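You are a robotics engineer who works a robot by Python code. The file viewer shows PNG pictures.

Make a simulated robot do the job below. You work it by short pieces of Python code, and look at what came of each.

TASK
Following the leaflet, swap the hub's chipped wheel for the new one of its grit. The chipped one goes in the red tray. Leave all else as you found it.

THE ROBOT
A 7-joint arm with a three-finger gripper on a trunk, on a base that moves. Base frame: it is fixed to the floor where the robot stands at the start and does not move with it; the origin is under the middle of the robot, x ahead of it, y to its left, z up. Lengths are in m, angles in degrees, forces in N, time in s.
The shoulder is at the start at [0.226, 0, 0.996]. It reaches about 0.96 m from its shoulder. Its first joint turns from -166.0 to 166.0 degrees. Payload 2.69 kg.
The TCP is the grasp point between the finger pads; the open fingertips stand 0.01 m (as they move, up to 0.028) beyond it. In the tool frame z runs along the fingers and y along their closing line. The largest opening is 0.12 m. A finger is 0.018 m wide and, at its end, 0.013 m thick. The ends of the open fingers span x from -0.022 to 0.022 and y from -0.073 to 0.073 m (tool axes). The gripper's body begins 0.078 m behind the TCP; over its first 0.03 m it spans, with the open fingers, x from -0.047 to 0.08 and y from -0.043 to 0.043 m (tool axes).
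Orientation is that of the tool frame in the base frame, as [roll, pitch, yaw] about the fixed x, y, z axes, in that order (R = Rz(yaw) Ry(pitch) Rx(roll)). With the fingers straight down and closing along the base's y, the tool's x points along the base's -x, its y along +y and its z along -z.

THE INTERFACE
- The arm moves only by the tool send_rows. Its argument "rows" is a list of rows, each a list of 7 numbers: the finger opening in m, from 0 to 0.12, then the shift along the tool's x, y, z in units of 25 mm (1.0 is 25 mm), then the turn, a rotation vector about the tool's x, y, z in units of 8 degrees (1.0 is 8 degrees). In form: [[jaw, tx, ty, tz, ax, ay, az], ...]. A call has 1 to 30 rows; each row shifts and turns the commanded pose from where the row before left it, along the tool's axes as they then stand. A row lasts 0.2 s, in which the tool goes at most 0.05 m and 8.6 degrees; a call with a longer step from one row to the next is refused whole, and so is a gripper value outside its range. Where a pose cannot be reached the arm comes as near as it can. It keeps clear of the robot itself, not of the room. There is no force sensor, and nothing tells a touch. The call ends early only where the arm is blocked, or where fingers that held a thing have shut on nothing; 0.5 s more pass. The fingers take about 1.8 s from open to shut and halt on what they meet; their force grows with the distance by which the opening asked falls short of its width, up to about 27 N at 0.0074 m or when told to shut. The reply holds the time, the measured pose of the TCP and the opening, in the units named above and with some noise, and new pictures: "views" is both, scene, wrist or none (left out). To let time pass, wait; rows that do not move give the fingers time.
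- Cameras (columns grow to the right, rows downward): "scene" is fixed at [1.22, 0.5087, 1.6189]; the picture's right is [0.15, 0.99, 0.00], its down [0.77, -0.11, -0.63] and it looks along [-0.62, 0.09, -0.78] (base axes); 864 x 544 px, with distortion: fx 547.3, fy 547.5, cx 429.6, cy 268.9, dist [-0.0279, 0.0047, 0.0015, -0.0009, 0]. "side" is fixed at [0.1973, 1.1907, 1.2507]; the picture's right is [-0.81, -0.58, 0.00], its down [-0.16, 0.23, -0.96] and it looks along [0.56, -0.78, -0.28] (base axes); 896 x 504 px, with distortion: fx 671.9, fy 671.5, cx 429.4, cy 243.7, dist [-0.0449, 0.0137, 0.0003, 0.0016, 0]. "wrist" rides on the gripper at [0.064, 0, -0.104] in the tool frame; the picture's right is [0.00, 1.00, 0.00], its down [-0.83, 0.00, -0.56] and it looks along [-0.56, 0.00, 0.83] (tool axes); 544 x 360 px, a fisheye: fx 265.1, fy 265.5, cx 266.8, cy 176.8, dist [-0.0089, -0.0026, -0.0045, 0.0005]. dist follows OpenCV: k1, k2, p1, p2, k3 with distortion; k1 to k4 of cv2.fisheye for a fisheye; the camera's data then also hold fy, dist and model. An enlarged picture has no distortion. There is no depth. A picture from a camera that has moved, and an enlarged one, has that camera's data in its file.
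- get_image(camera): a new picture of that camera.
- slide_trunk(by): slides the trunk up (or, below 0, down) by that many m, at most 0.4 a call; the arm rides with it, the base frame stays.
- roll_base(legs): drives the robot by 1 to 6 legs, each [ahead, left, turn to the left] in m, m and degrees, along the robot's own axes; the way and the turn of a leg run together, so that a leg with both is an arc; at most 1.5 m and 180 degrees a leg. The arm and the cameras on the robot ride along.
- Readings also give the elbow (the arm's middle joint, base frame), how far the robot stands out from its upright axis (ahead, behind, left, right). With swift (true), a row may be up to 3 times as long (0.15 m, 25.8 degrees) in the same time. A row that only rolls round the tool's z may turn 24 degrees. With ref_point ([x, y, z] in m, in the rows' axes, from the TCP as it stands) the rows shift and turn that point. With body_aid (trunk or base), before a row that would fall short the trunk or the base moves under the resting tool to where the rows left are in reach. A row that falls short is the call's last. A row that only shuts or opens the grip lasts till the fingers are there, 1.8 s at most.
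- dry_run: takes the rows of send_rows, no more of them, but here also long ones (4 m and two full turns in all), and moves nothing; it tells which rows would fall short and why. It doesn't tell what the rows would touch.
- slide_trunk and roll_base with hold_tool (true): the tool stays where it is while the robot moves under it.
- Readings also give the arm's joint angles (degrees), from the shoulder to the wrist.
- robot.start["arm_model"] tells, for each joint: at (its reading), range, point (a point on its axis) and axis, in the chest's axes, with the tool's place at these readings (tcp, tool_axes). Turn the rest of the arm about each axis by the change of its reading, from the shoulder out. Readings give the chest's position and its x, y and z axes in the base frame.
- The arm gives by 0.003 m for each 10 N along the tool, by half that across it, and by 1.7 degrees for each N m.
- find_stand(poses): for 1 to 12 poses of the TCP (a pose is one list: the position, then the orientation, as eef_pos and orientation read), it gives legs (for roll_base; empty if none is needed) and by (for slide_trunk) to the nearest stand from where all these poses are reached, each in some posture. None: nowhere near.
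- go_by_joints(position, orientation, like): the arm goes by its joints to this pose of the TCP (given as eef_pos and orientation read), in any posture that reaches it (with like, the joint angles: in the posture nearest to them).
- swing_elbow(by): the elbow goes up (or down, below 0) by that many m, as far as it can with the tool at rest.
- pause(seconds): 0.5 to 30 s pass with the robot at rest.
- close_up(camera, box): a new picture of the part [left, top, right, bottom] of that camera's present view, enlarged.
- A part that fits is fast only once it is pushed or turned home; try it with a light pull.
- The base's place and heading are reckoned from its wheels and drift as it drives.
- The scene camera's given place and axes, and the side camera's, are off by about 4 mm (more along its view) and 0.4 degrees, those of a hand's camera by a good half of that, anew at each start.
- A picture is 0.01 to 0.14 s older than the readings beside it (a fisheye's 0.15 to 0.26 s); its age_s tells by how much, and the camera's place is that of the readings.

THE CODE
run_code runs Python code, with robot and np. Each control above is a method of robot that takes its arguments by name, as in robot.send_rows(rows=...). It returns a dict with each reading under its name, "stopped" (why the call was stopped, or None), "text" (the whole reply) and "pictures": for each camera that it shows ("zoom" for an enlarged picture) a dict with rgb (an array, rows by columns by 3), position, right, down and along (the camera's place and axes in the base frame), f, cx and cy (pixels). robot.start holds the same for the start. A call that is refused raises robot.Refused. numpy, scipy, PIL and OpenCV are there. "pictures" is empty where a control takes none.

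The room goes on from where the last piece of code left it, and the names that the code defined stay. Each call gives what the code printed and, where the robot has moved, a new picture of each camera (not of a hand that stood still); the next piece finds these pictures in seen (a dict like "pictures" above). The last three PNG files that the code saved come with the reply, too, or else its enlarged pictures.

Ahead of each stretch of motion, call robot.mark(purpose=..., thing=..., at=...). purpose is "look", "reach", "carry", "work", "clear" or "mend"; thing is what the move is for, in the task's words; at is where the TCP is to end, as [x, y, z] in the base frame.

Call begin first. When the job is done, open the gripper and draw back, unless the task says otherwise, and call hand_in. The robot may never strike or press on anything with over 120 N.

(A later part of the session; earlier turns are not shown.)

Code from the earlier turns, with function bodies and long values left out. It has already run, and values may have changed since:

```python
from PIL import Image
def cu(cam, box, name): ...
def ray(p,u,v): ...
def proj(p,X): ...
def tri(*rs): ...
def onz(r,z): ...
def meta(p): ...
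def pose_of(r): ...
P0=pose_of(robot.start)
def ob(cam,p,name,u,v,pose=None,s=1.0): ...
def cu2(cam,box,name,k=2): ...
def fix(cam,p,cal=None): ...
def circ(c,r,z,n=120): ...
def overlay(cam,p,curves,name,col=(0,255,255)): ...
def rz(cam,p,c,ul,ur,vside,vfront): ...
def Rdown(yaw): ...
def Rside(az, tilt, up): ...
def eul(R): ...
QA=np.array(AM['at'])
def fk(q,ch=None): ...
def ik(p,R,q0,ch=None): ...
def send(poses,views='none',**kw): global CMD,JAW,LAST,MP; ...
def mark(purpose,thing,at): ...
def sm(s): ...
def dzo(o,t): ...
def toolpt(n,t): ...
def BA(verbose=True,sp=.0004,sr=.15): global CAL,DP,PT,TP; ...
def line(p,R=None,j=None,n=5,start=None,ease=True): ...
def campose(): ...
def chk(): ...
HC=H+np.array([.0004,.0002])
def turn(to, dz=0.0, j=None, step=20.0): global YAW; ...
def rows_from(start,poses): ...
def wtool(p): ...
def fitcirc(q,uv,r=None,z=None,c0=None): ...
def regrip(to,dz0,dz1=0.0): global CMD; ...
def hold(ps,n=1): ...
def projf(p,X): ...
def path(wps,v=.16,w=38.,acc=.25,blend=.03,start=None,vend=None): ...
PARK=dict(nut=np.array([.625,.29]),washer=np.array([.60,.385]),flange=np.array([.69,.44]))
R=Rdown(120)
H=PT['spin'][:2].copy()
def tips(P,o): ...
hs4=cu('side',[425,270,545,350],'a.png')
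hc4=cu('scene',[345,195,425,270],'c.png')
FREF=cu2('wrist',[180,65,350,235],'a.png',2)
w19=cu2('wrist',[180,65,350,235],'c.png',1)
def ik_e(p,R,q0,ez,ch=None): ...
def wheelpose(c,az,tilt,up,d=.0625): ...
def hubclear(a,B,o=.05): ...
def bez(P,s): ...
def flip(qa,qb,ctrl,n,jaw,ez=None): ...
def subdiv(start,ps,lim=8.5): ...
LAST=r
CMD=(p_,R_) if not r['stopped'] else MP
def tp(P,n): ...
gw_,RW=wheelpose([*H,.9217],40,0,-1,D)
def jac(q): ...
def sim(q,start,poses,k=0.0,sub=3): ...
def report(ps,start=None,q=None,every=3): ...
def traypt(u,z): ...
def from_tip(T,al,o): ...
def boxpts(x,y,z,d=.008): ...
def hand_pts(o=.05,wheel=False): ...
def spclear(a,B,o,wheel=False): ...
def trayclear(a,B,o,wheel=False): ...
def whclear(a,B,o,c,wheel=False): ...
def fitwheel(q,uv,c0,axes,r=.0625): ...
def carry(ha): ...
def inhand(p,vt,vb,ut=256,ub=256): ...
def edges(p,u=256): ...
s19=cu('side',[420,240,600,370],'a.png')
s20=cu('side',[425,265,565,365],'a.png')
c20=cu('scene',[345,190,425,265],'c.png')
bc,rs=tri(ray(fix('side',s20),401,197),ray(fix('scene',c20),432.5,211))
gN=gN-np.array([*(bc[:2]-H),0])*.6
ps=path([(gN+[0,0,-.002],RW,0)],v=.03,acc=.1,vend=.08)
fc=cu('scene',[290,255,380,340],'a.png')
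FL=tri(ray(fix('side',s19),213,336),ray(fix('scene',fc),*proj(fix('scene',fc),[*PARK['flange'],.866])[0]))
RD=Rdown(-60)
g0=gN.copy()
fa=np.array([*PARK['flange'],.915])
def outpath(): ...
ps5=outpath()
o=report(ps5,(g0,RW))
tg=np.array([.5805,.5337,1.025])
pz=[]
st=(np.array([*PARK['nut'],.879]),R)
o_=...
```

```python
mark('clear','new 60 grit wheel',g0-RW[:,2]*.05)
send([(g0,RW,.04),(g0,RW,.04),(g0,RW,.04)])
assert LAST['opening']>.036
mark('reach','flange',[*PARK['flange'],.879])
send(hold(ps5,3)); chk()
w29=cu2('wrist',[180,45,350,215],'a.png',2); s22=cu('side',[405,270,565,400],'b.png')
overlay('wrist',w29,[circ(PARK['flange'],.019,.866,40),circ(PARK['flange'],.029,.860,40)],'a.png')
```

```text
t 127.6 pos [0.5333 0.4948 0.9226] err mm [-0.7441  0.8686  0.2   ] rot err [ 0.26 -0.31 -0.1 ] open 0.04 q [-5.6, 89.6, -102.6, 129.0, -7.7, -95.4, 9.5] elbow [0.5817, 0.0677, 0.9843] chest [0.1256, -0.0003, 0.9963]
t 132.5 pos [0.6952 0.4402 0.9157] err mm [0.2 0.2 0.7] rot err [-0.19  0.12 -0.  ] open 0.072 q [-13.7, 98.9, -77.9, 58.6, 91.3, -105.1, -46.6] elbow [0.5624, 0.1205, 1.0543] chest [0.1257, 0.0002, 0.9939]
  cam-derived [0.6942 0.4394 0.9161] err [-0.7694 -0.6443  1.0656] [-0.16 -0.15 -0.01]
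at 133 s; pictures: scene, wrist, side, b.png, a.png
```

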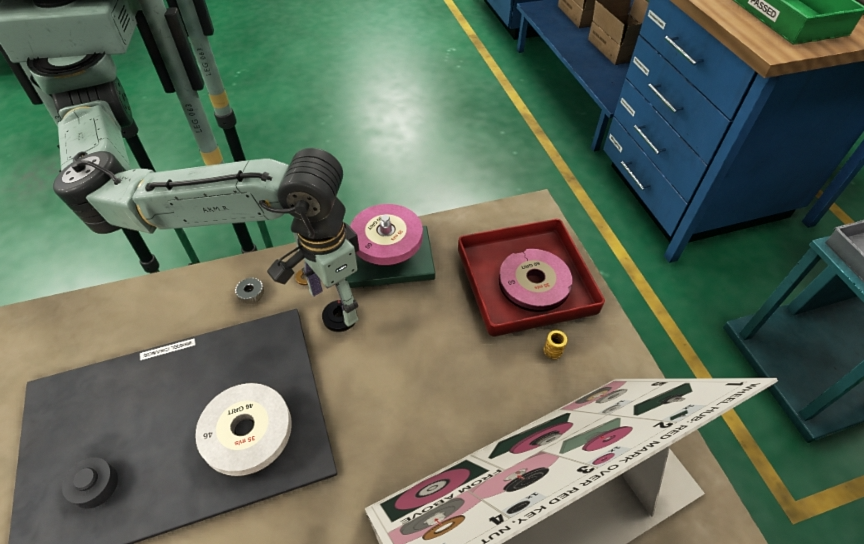

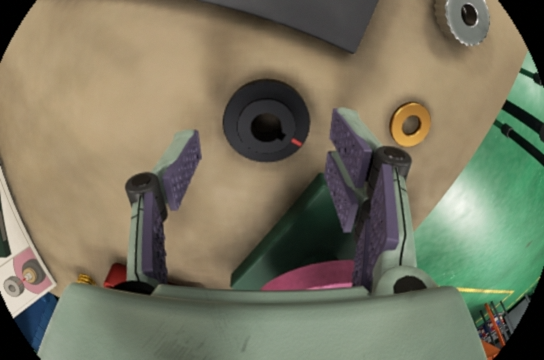

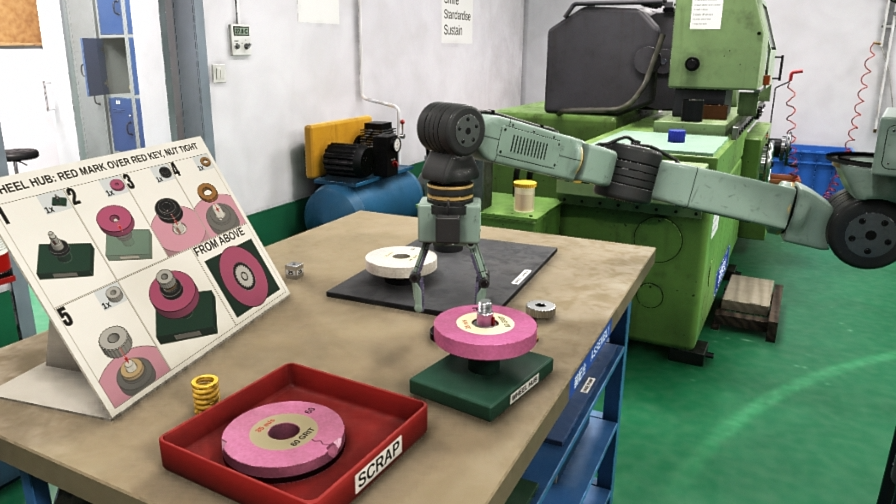

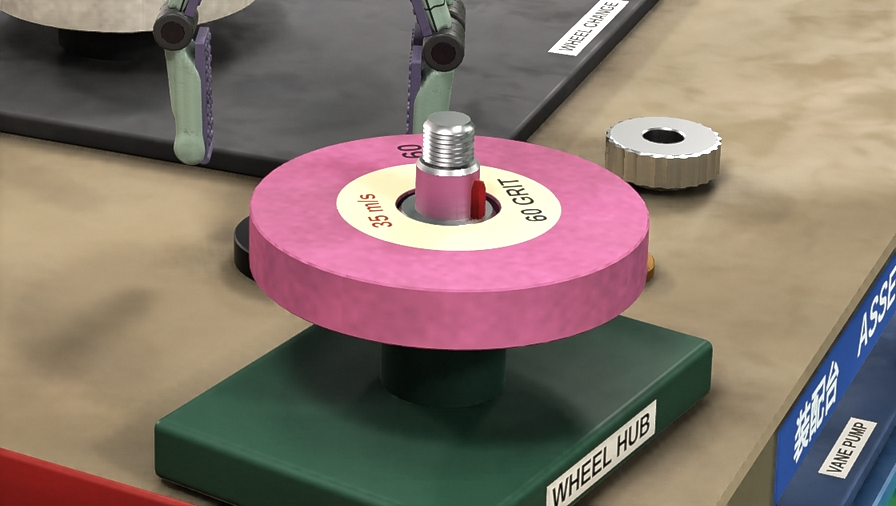

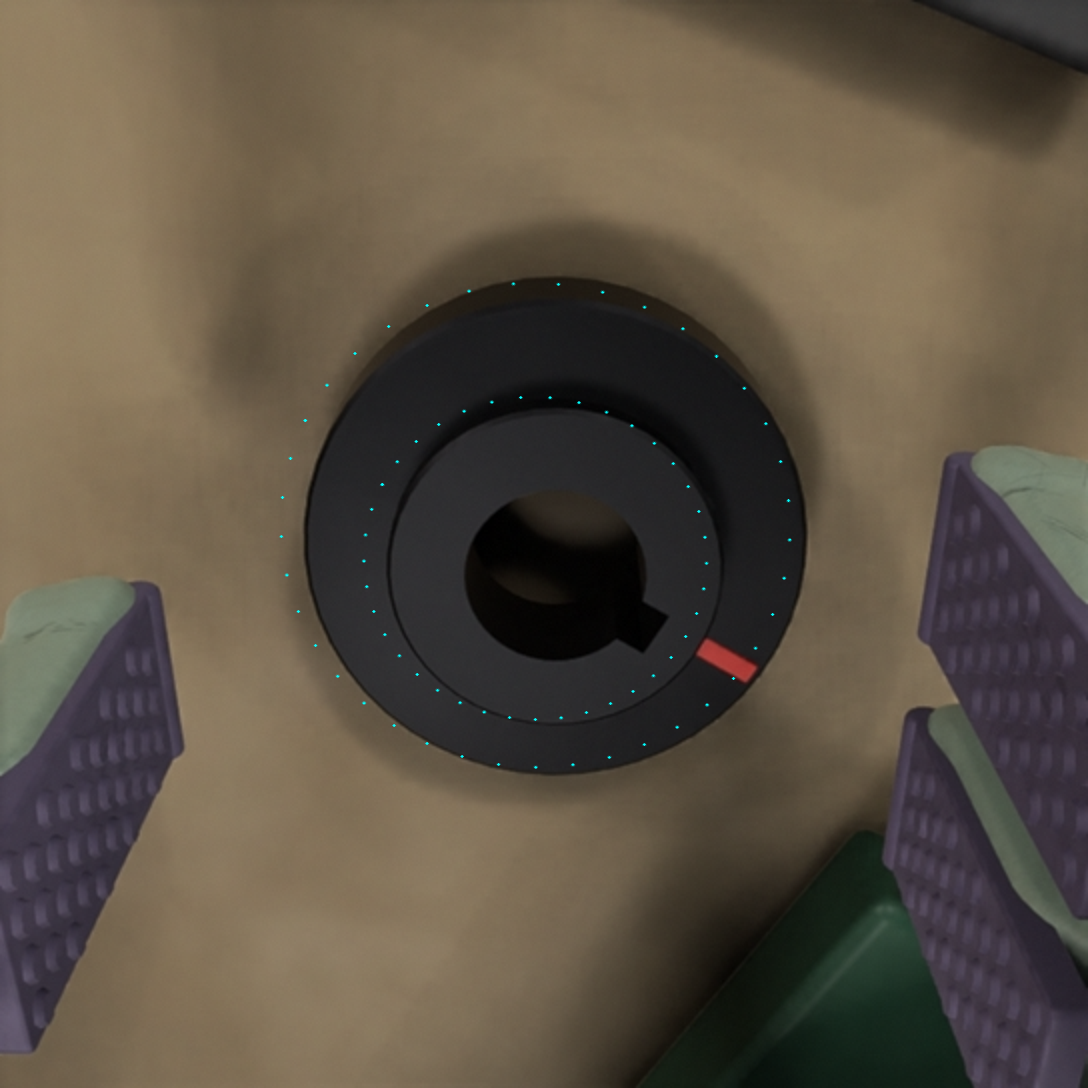

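```python
x,e=fitcirc(wtool(w29),[(388,568),(722,568),(555,408),(555,725)],r=.0188,c0=[0,0,.05,.019]); print(x,e)
x2,e=fitcirc(wtool(w29),[(388,568),(722,568),(555,408),(555,725)],z=.0498,c0=[0,0,.05,.019]); print(x2,e)
print('ref',fitcirc(wtool(w19),[(165,285),(375,285),(270,192),(270,380)],r=.0188,c0=[0,0,.012,.019]))
gf=CMD[0]+RD@np.array([x2[0],x2[1],0])*.8; gf[2]=.8785; print(gf)
mark('reach','flange',gf)
ps=path([(gf,RD,.072)],v=.08,vend=.12)+[(gf,RD,0.0)]
send(hold(ps,1)); chk()
w30=cu2('wrist',[180,65,350,235],'a.png',2)
Image.fromarray(FREF['rgb']).save('b.png')
```

```text
[-0.0017  0.0013  0.0508  0.0188] 0.13015250000410206
[-0.0012  0.0013  0.0498  0.0187] 0.13006772819454393
ref (array([-0.0005, -0.0001,  0.0153,  0.0188]), np.float64(0.13098322063335305))
[0.6936 0.4403 0.8785]
t 134.6 pos [0.6942 0.44   0.878 ] err mm [ 0.6012 -0.3345 -0.5   ] rot err [-0.19  0.12 -0.1 ] open 0.0566 q [-12.3, 96.5, -80.2, 61.7, 91.1, -101.9, -45.2] elbow [0.5684, 0.1078, 1.0409] chest [0.1257, 0.0002, 0.9938]
  cam-derived [0.6929 0.4416 0.8778] err [-0.6862  1.2159 -0.7007] [-0.18 -0.04 -0.09]
at 135 s; pictures: scene, wrist, side, a.png, b.png
```

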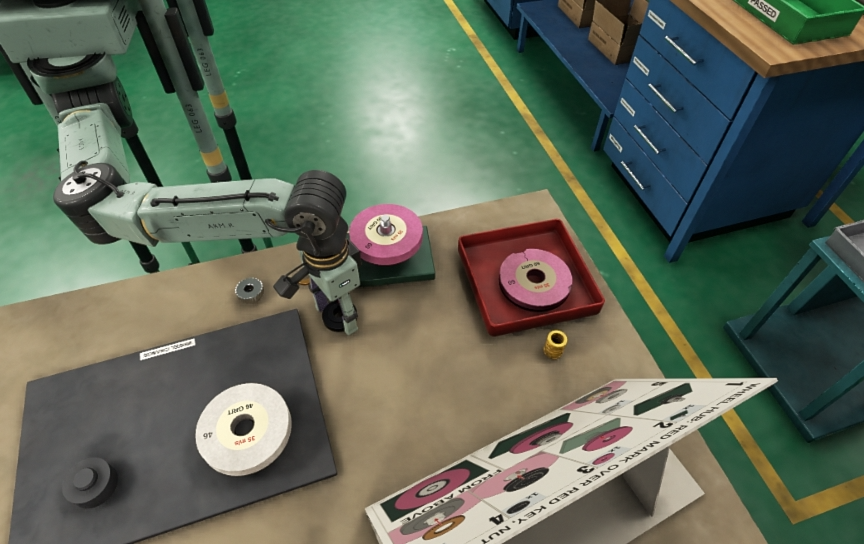

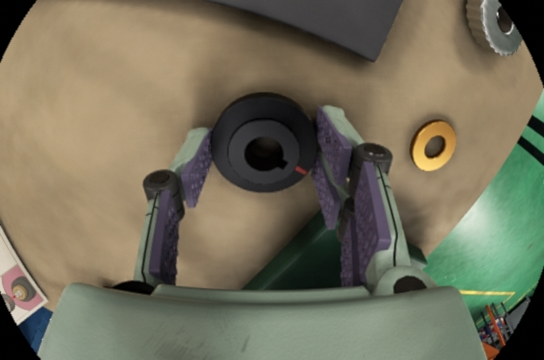

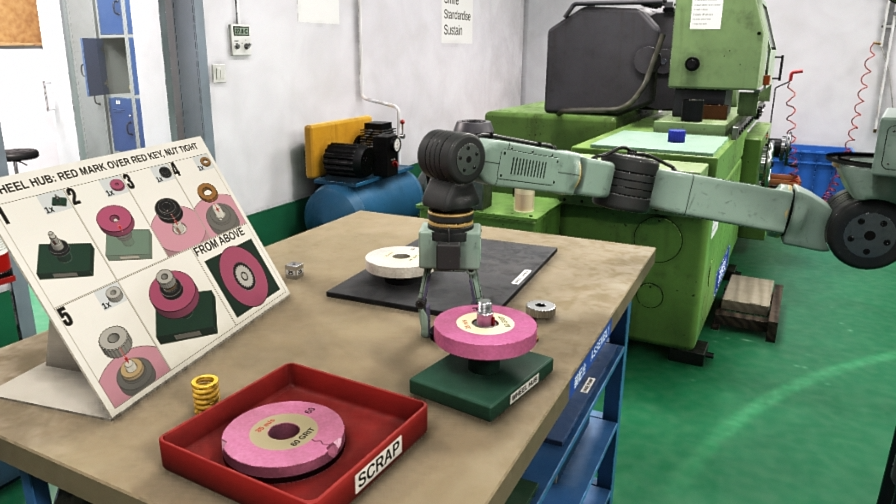

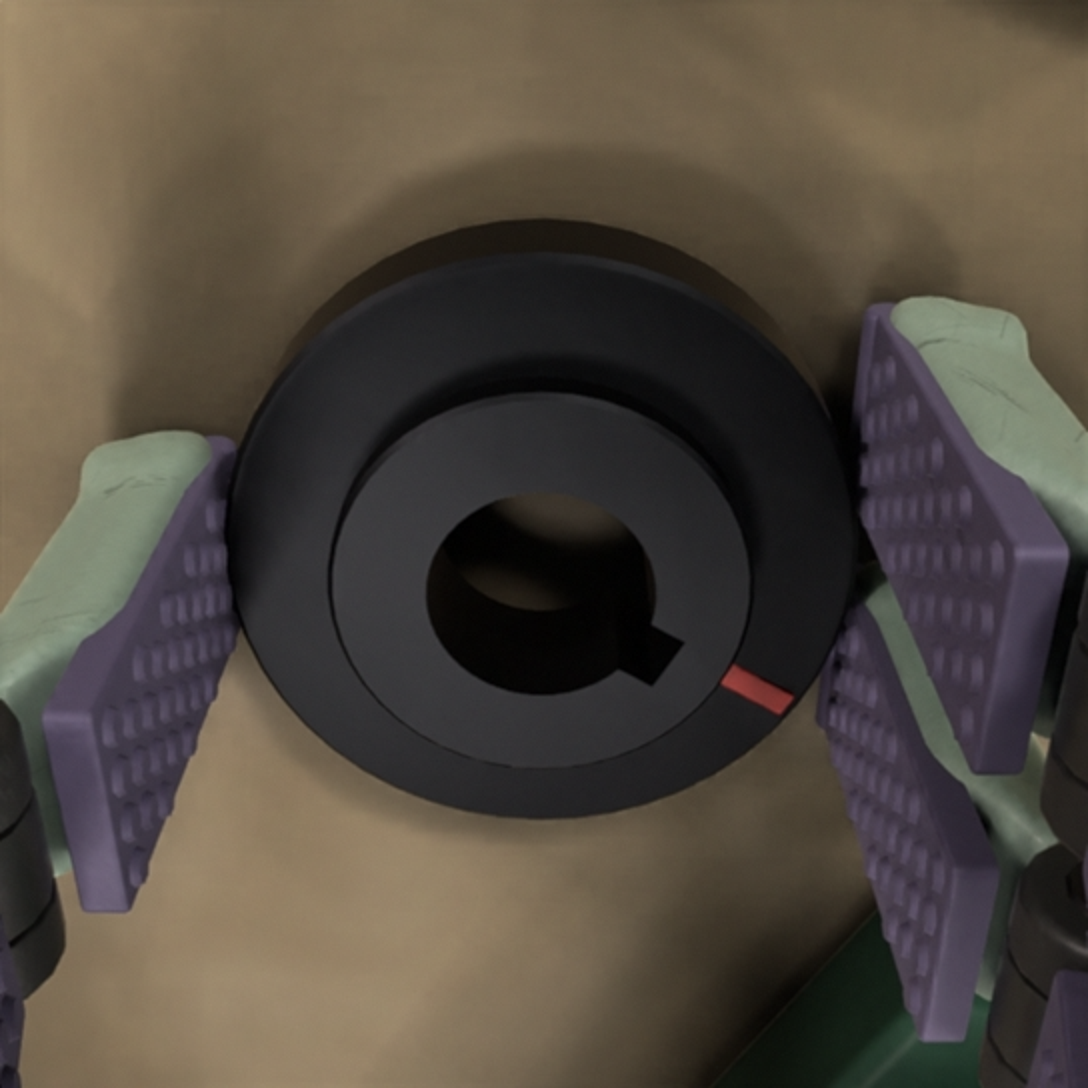

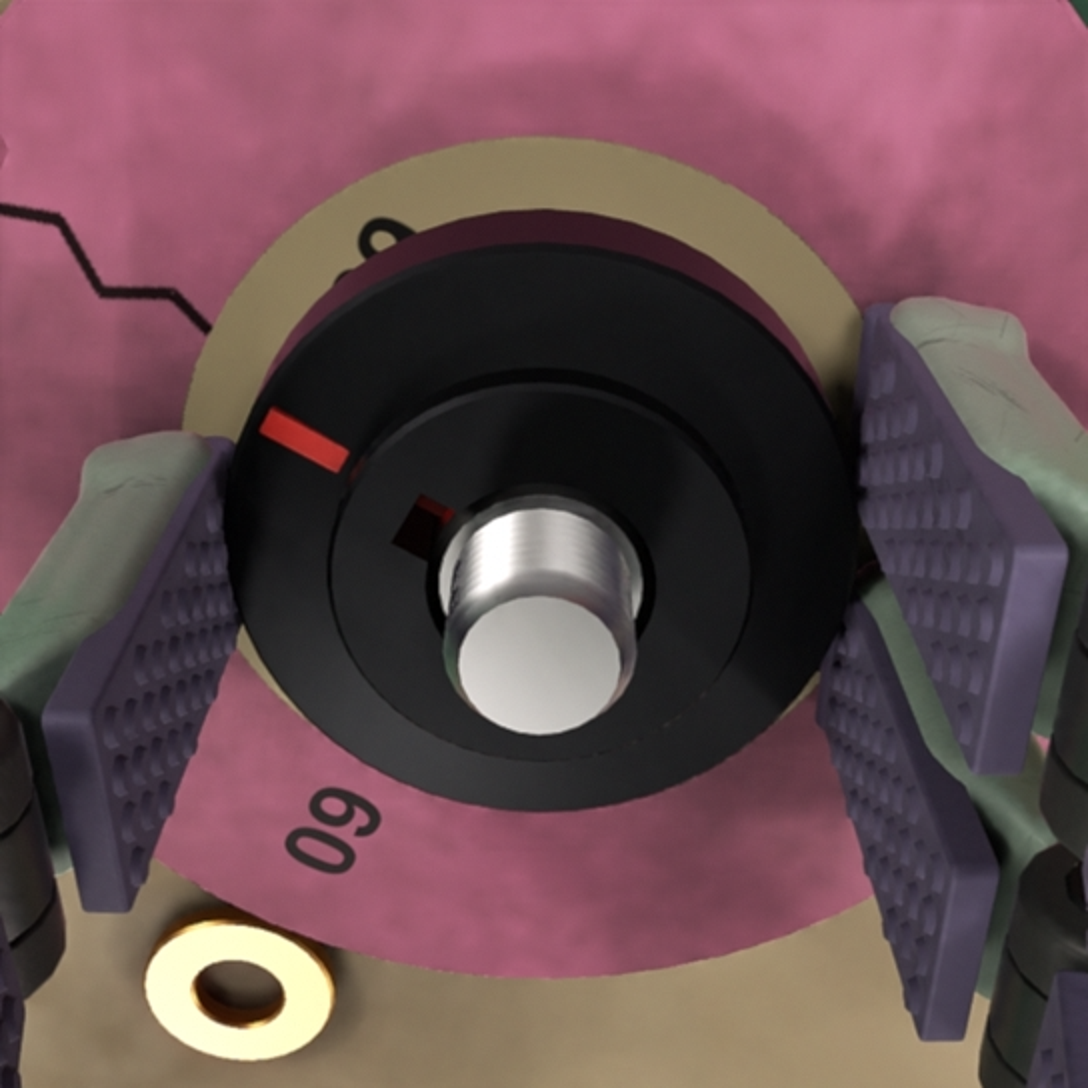

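```python
def flg(p,uv,m):
    x,e=fitcirc(wtool(p),uv,z=.0125,c0=[0,0,.012,.019]); d=onz(ray(wtool(p),*m),.0175)[:2]-x[:2]; return x[:2],np.degrees(np.arctan2(d[1],d[0]))
cR,aR=flg(FREF,[(330,570),(750,570),(540,383),(540,761)],(267,419))
cN_,aN=flg(w30,[(330,580),(751,580),(540,392),(540,768)],(788,706))
print(cR,120-aR,cN_,-60-aN)
dy=((120-aR)-(-60-aN)+180)%360-180; print('dyaw',dy)
YF=-60+dy; RF=Rdown(YF)
hf=np.array([*H,.993])-RF@np.array([*cN_,0]); print(hf)
ps=path([([*gf[:2],1.005],RF,0,.05),(hf+[0,0,.018],RF,0,.018),(hf,RF,0)],vend=.08)
report(ps); print(min(hubclear(p,B,.057) for p,B,_ in ps), [np.round(p,3).tolist() for p,_,_ in ps])
t=robot.dry_run(rows=rows_from(CMD,ps))['text']; print(t); assert t=='every row is in reach' and abs(dy)<4
mark('carry','flange',[*H,.960])
send(hold(ps,3)); chk()
s23=cu('side',[425,260,545,350],'a.png'); c23=cu('scene',[345,180,425,255],'b.png'); w31=cu2('wrist',[180,65,350,235],'c.png',2)
```

```text
[ 0.0011 -0.0001] 180.23954901545224 [ 0.0003 -0.0001] -181.93114356364194
dyaw 2.1706925790941796
[0.5808 0.5326 0.993 ]
rows 16 min elbow z 1.044 min wrist z 1.119 min|q6| 102.0 limit margin [133.  16.  67.  46.  69.   4. 121.] end q [ -30.  106.  -78.   51.   95. -110.  -39.] elbow [0.507 0.201 1.104]
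0.019396764050246748 [[0.694, 0.44, 0.884], [0.694, 0.44, 0.898], [0.694, 0.44, 0.922], [0.694, 0.44, 0.953], [0.69, 0.443, 0.98], [0.68, 0.452, 0.998], [0.663, 0.465, 1.006], [0.643, 0.482, 1.008], [0.626, 0.496, 1.009], [0.61, 0.509, 1.009], [0.597, 0.519, 1.01], [0.587, 0.527, 1.009], [0.583, 0.531, 1.005], [0.581, 0.532, 0.999], [0.581, 0.533, 0.995], [0.581, 0.533, 0.993]]
every row is in reach
t 138.5 pos [0.5796 0.5319 0.9922] err mm [-1.1904 -0.6958 -0.8   ] rot err [-0.05  0.08 -0.27] open 0.0566 q [-30.2, 105.7, -76.6, 50.4, 94.3, -110.3, -38.7] elbow [0.506, 0.2026, 1.1013] chest [0.1255, -0.0003, 0.9953]
  cam-derived [0.5804 0.5325 0.9923] err [-0.3472 -0.1314 -0.6561] [-0.18  0.01 -0.19]
at 139 s; pictures: scene, wrist, side, a.png, b.png, c.png
```

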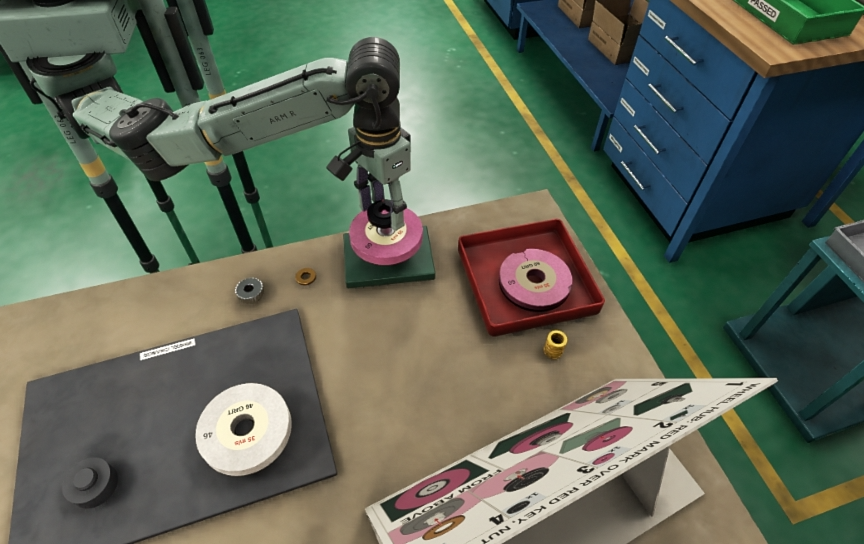

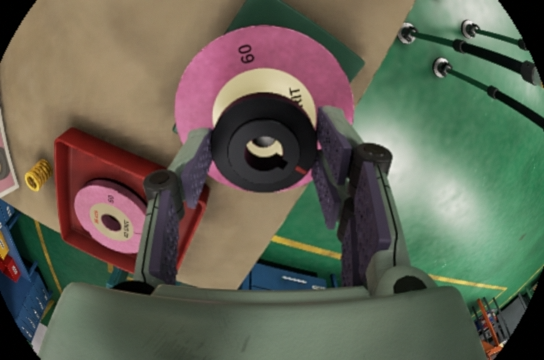

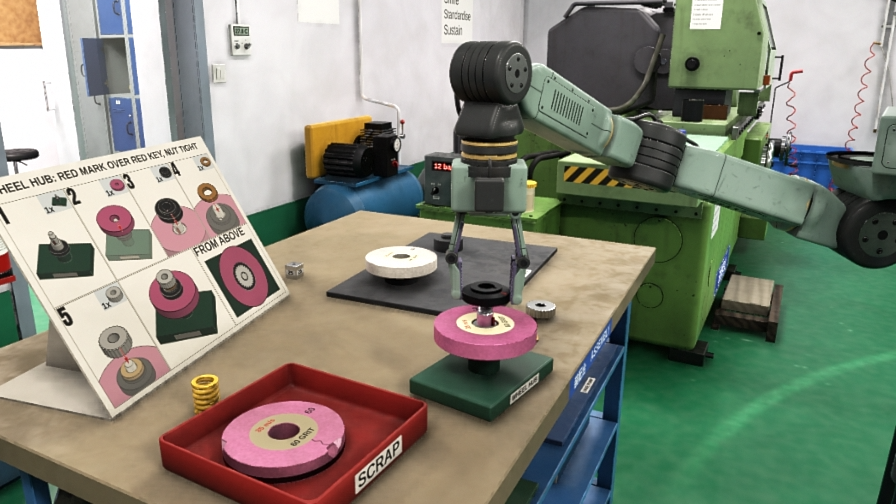

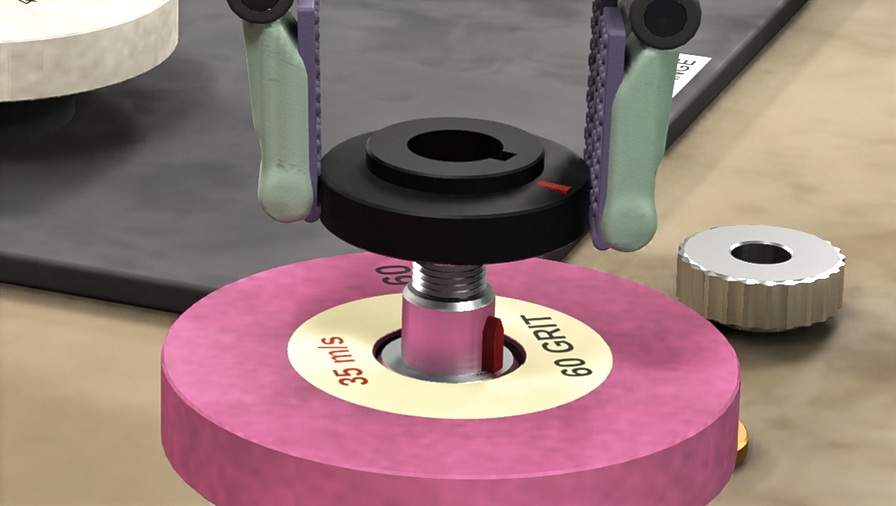

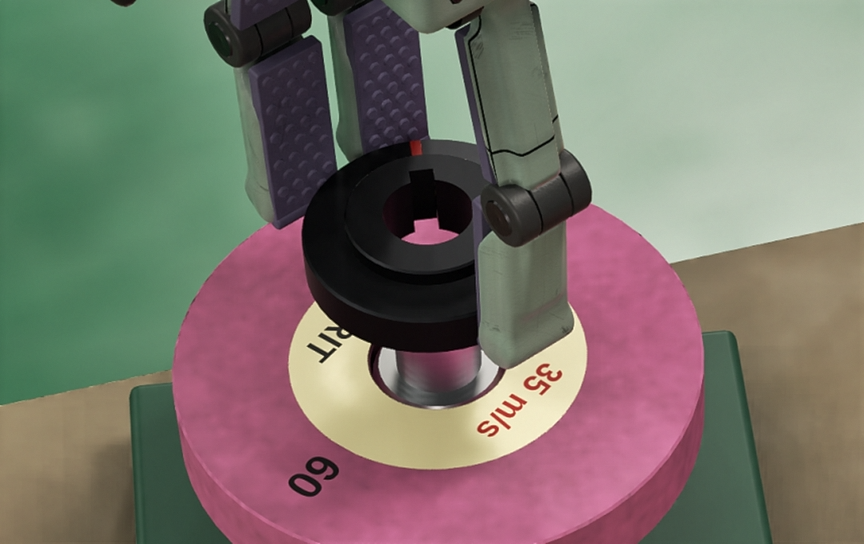

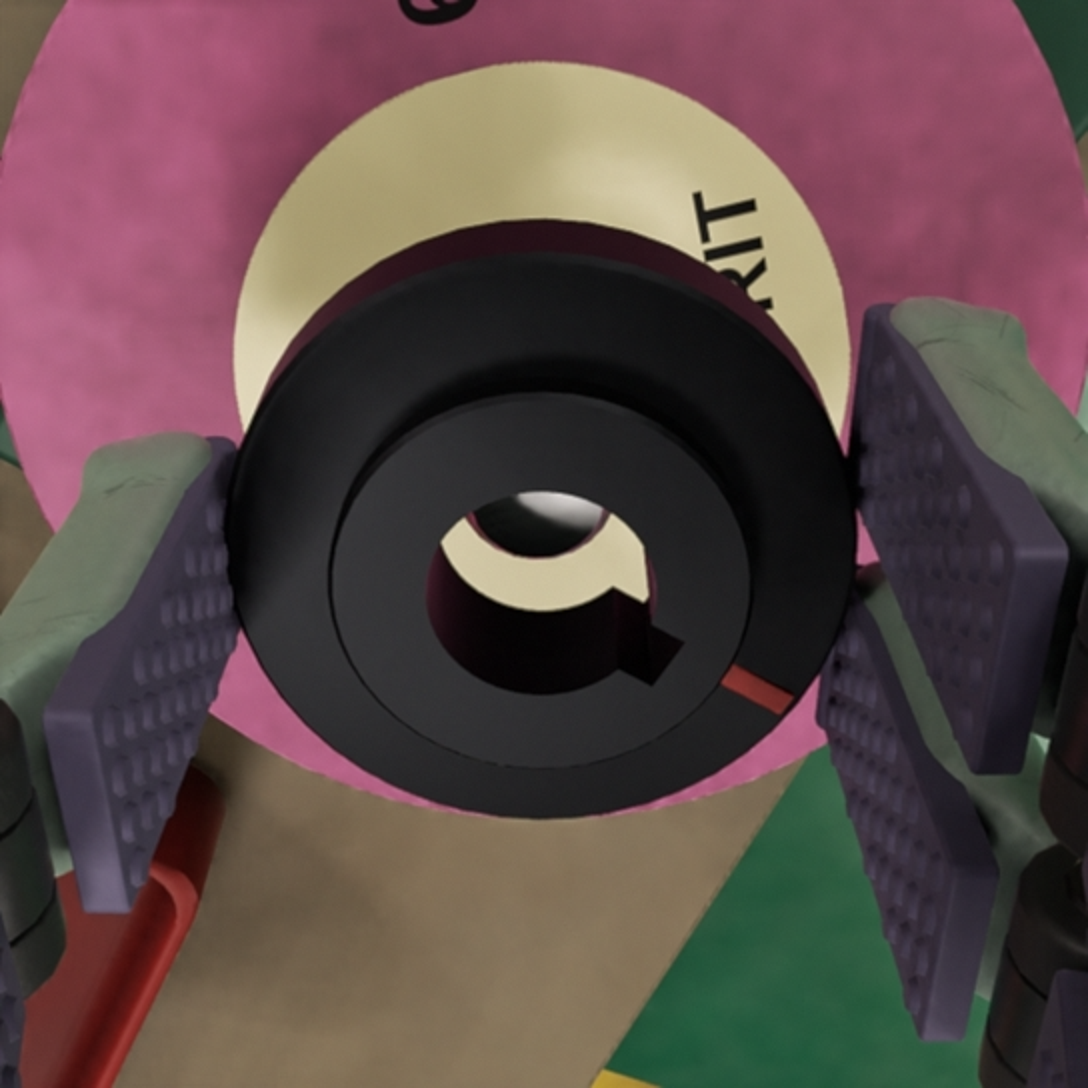

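```python
qs=fix('side',s23);qc=fix('scene',c23)
bc,rs=tri(ray(qs,455.3,145),ray(qc,428,211.5)); print(bc,rs,(bc[:2]-H)*1e3)
mk=tri(ray(qs,570,189),ray(qc,416,140.5))[0]; print('mark now',np.degrees(np.arctan2(*(mk-bc)[1::-1])),mk-bc)
qs0=fix('side',hs4);qc0=fix('scene',hc4)
b0=tri(ray(qs0,450,258),ray(qc0,435.5,205))[0]; m0=tri(ray(qs0,574,309),ray(qc0,426.5,131))[0]; print('mark orig',np.degrees(np.arctan2(*(m0-b0)[1::-1])),(b0[:2]-H)*1e3,m0-b0)
print('spindle edge in tool',onz(ray(wtool(w31),539,556),.0313), 'ref',onz(ray(wtool(FREF),540,735),-.0008))
```

```text
[0.5804 0.5327 0.9801] [np.float64(0.00013993253599613666), np.float64(0.00013993253599626758)] [-0.6465  0.2825]
mark now -179.06164150543302 [-0.0275 -0.0005 -0.0041]
mark orig 179.1526897315165 [ 0.0995 -0.0038] [-0.0275  0.0004 -0.0036]
spindle edge in tool [-0.0057 -0.0003  0.0313] ref [-0.0055 -0.0001 -0.0008]
at 139 s; pictures: none, as the robot has not moved
```

```python
YF-=.6; RF=Rdown(YF)
e=np.array([hf[0]+.0005,hf[1]-.0002,.958])
ps=path([(e+[0,0,.022],RF,0,.005),(e,RF,0)],v=.025,acc=.1,vend=.08)
mark('carry','flange',e)
send(hold(ps,2)); chk()
s24=cu('side',[425,270,545,350],'a.png'); w32=cu2('wrist',[180,65,350,235],'c.png',1)
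```

```text
t 140.8 pos [0.5813 0.5315 0.9604] err mm [ 0.0096 -0.8958  2.4   ] rot err [-0.1   0.17  0.03] open 0.0566 q [-28.0, 103.2, -77.9, 55.0, 94.4, -107.4, -36.5] elbow [0.5179, 0.1921, 1.0871] chest [0.1253, -0.0006, 0.9958]
  cam-derived [0.5811 0.5325 0.9602] err [-0.2255  0.0861  2.2371] [-0.15 -0.04 -0.04]
at 141 s; pictures: scene, wrist, side, a.png, c.png
```

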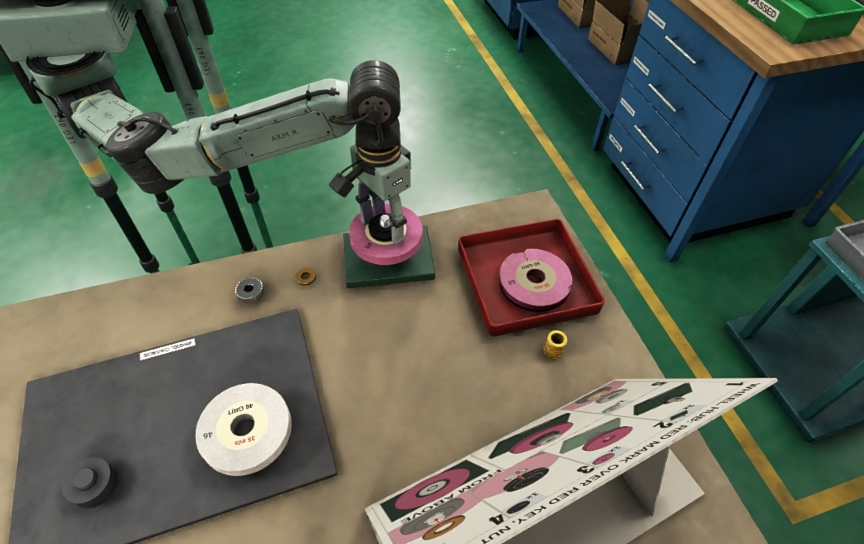

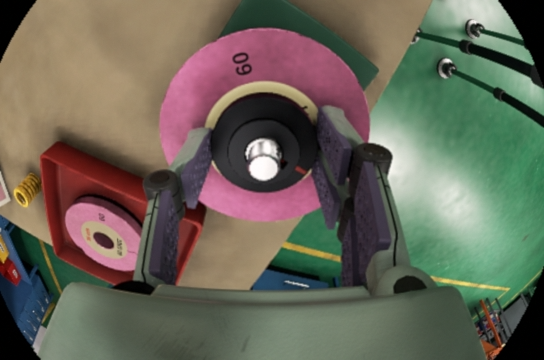

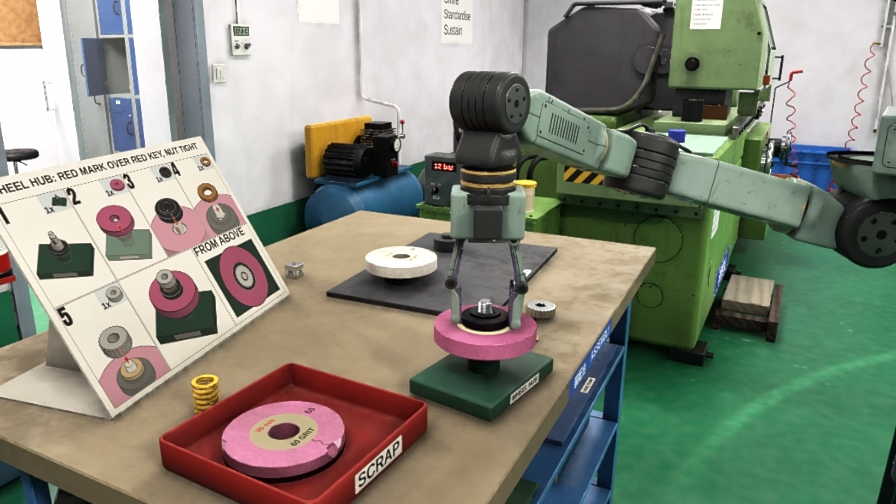

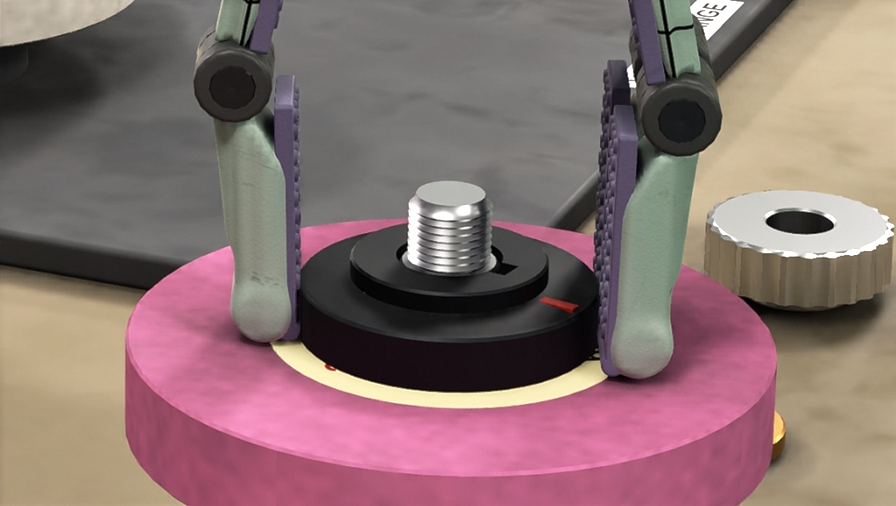

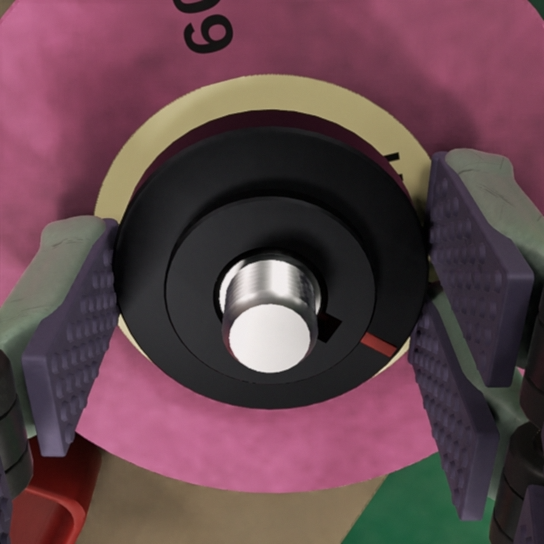

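```python
WP=tri(ray(fix('side',s19),509,374),ray(fix('scene',fc),243,131))[0]; print(WP)
c=CMD[0]+[0,0,.002]
mark('clear','flange',c+[0,0,.05])
send([(c,RF,0.0),(c,RF,.068)])
wa=np.array([WP[0]-.0005,WP[1],.902])
ps=path([([*c[:2],1.02],RF,.068,.025),([*wa[:2],.99],RD,.05,.05),(wa,RD,.05)],vend=.12)
report(ps); print([round(float(hubclear(p,B,j)),3) for p,B,j in ps])
mark('reach','washer',[*wa[:2],.879])
send(hold(ps,3)); chk()
w33=cu2('wrist',[200,65,330,195],'a.png',2); s25=cu('side',[425,270,545,350],'b.png')
```

```text
[0.5995 0.3844 0.8556]
t 141.5 pos [0.5814 0.5329 0.9593] err mm [ 0.1096  0.5042 -0.7   ] rot err [0.03 0.14 0.03] open 0.0675 q [-27.9, 103.1, -77.9, 55.2, 94.4, -107.3, -36.4] elbow [0.5188, 0.1928, 1.0868] chest [0.1254, -0.0004, 0.9957]
rows 15 min elbow z 1.04 min wrist z 1.137 min|q6| 105.0 limit margin [134.  16.  69.  47.  63.   3. 133.] end q [  -0.   96.  -75.   91.   96. -105.  -27.] elbow [0.583 0.036 1.04 ]
[0.009, 0.023, 0.029, 0.03, 0.031, 0.047, 0.046, 0.054, 0.061, 0.066, 0.067, 0.066, 0.065, 0.065, 0.064]
t 145.2 pos [0.5984 0.3848 0.9021] err mm [-0.6003  0.3939  0.1   ] rot err [ 0.1  -0.17  0.  ] open 0.0496 q [1.0, 102.0, -80.9, 91.4, 102.2, -98.5, -27.7] elbow [0.5769, 0.0284, 1.0755] chest [0.127, 0.0009, 0.9961]
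  cam-derived [0.5986 0.3843 0.9015] err [-0.4071 -0.0833 -0.4907] [ 0.07 -0.27  0.05]
at 145 s; pictures: scene, wrist, side, a.png, b.png
```

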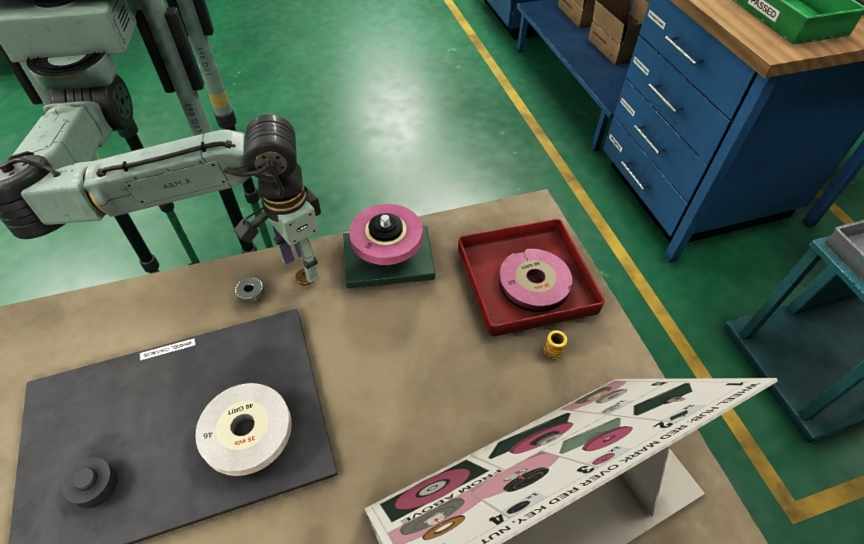

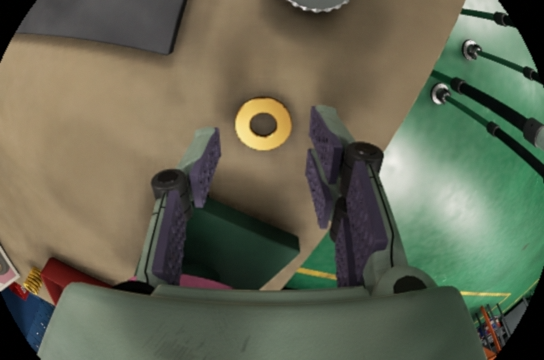

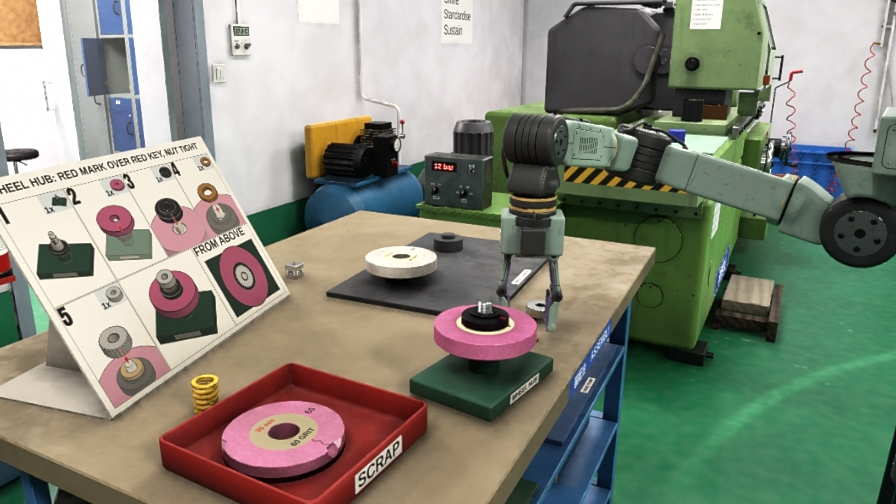

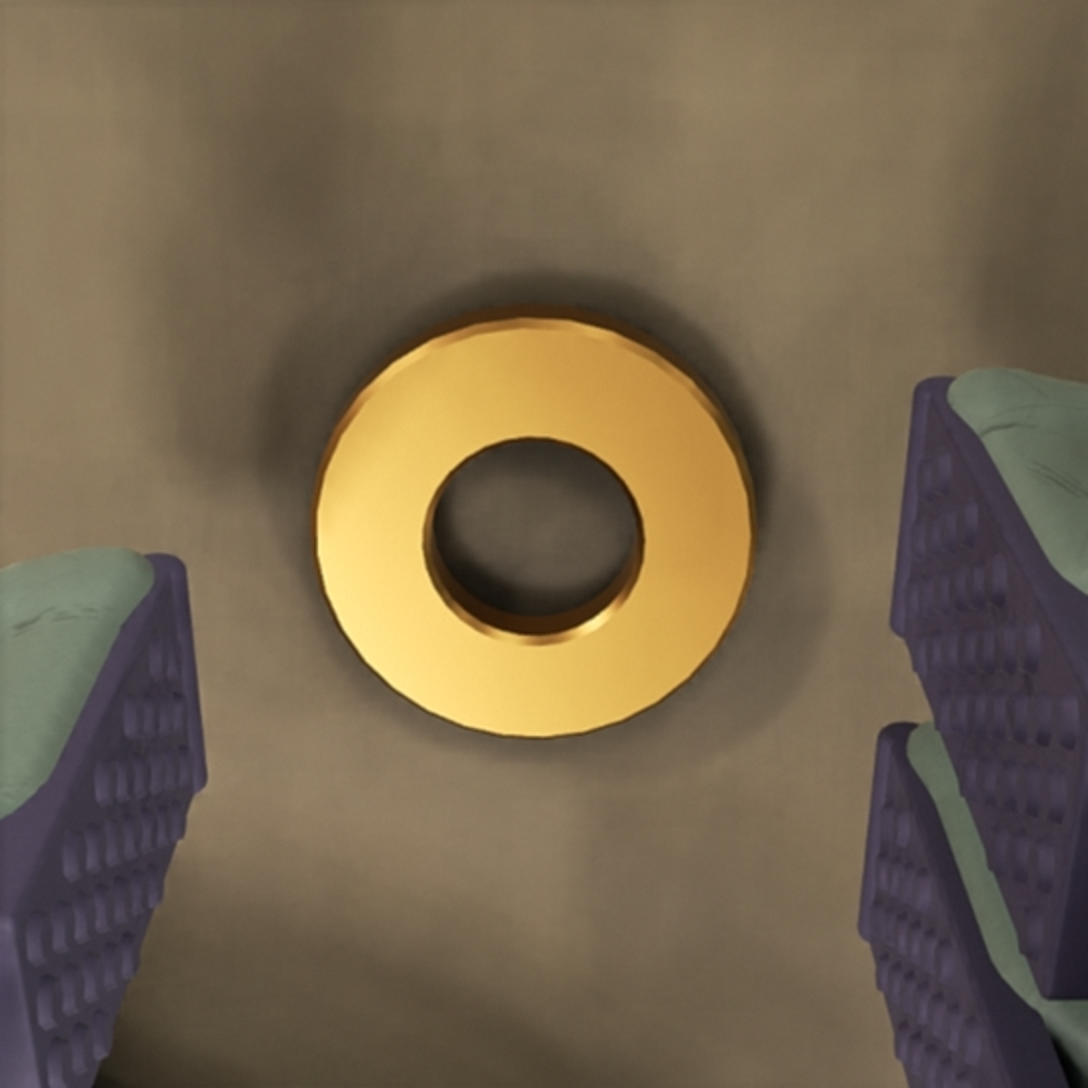

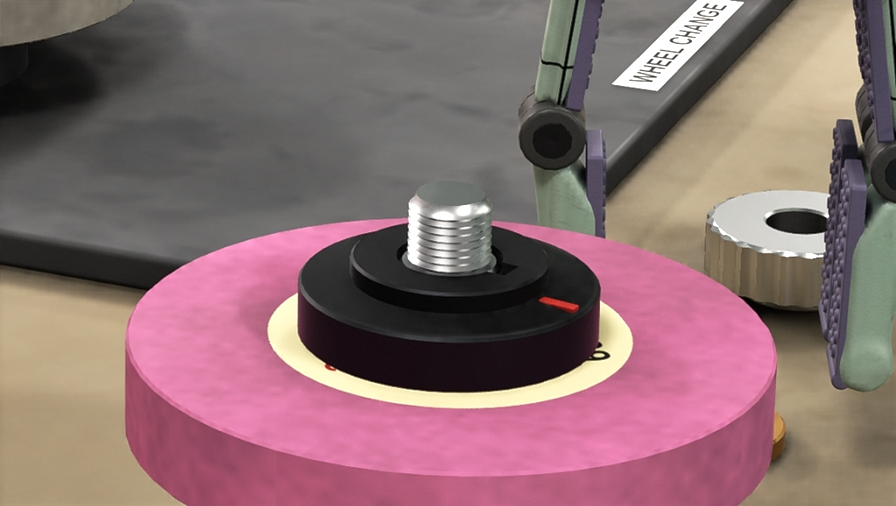

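```python
x,e=fitcirc(wtool(w33),[(421,541),(645,541),(533,436),(533,645)],z=.046,c0=[0,0,.046,.009]); print(x)
gw2=CMD[0]+RD@np.array([x[0],x[1],0])*.8; gw2[2]=.879; print(gw2)
ps=path([(gw2,RD,.05)],v=.06,vend=.1)+[(gw2,RD,0.0)]
send(hold(ps,1)); chk()
w34=cu2('wrist',[200,75,330,205],'x.png',1)
assert .033<LAST['opening']<.037
hw=np.array([*H,.994])
ps=path([([*gw2[:2],1.005],RD,0,.05),(hw+[0,0,.018],RD,0,.018),(hw,RD,0)],vend=.08)
report(ps); print(min(hubclear(p,B,.036) for p,B,_ in ps[:-3]))
mark('carry','washer',[*H,.977])
send(hold(ps,3)); chk()
s26=cu('side',[425,260,545,350],'a.png'); c26=cu('scene',[345,180,425,255],'b.png'); w35=cu2('wrist',[200,75,330,205],'c.png',2)
```

```text
[ 0.0019 -0.0007  0.046   0.0088]
[0.6002 0.3834 0.879 ]
t 147.2 pos [0.6004 0.384  0.8779] err mm [ 0.2032  0.6198 -1.1   ] rot err [ 0.05 -0.09  0.  ] open 0.0353 q [1.5, 100.0, -82.2, 92.5, 100.3, -97.2, -27.6] elbow [0.5811, 0.0249, 1.0599] chest [0.127, 0.0009, 0.9961]
  cam-derived [0.601  0.3833 0.8778] err [ 0.8186 -0.1017 -1.1593] [ 0.04 -0.17  0.04]
rows 16 min elbow z 1.065 min wrist z 1.12 min|q6| 98.0 limit margin [134.  13.  63.  47.  57.   7. 134.] end q [ -29.  109.  -84.   51.  102. -107.  -37.] elbow [0.503 0.197 1.118]
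0.018806470802297432
t 151.1 pos [0.5802 0.531  0.9938] err mm [-0.818  -1.4079 -0.2   ] rot err [ 0.05 -0.09  0.  ] open 0.0353 q [-29.2, 109.4, -83.9, 51.0, 101.7, -106.6, -37.0] elbow [0.5036, 0.1956, 1.1182] chest [0.127, 0.0009, 0.9964]
  cam-derived [0.5806 0.5324 0.9927] err [-0.4258  0.002  -1.2575] [ 0.   -0.1   0.05]
at 151 s; pictures: scene, wrist, side, a.png, b.png, c.png
```

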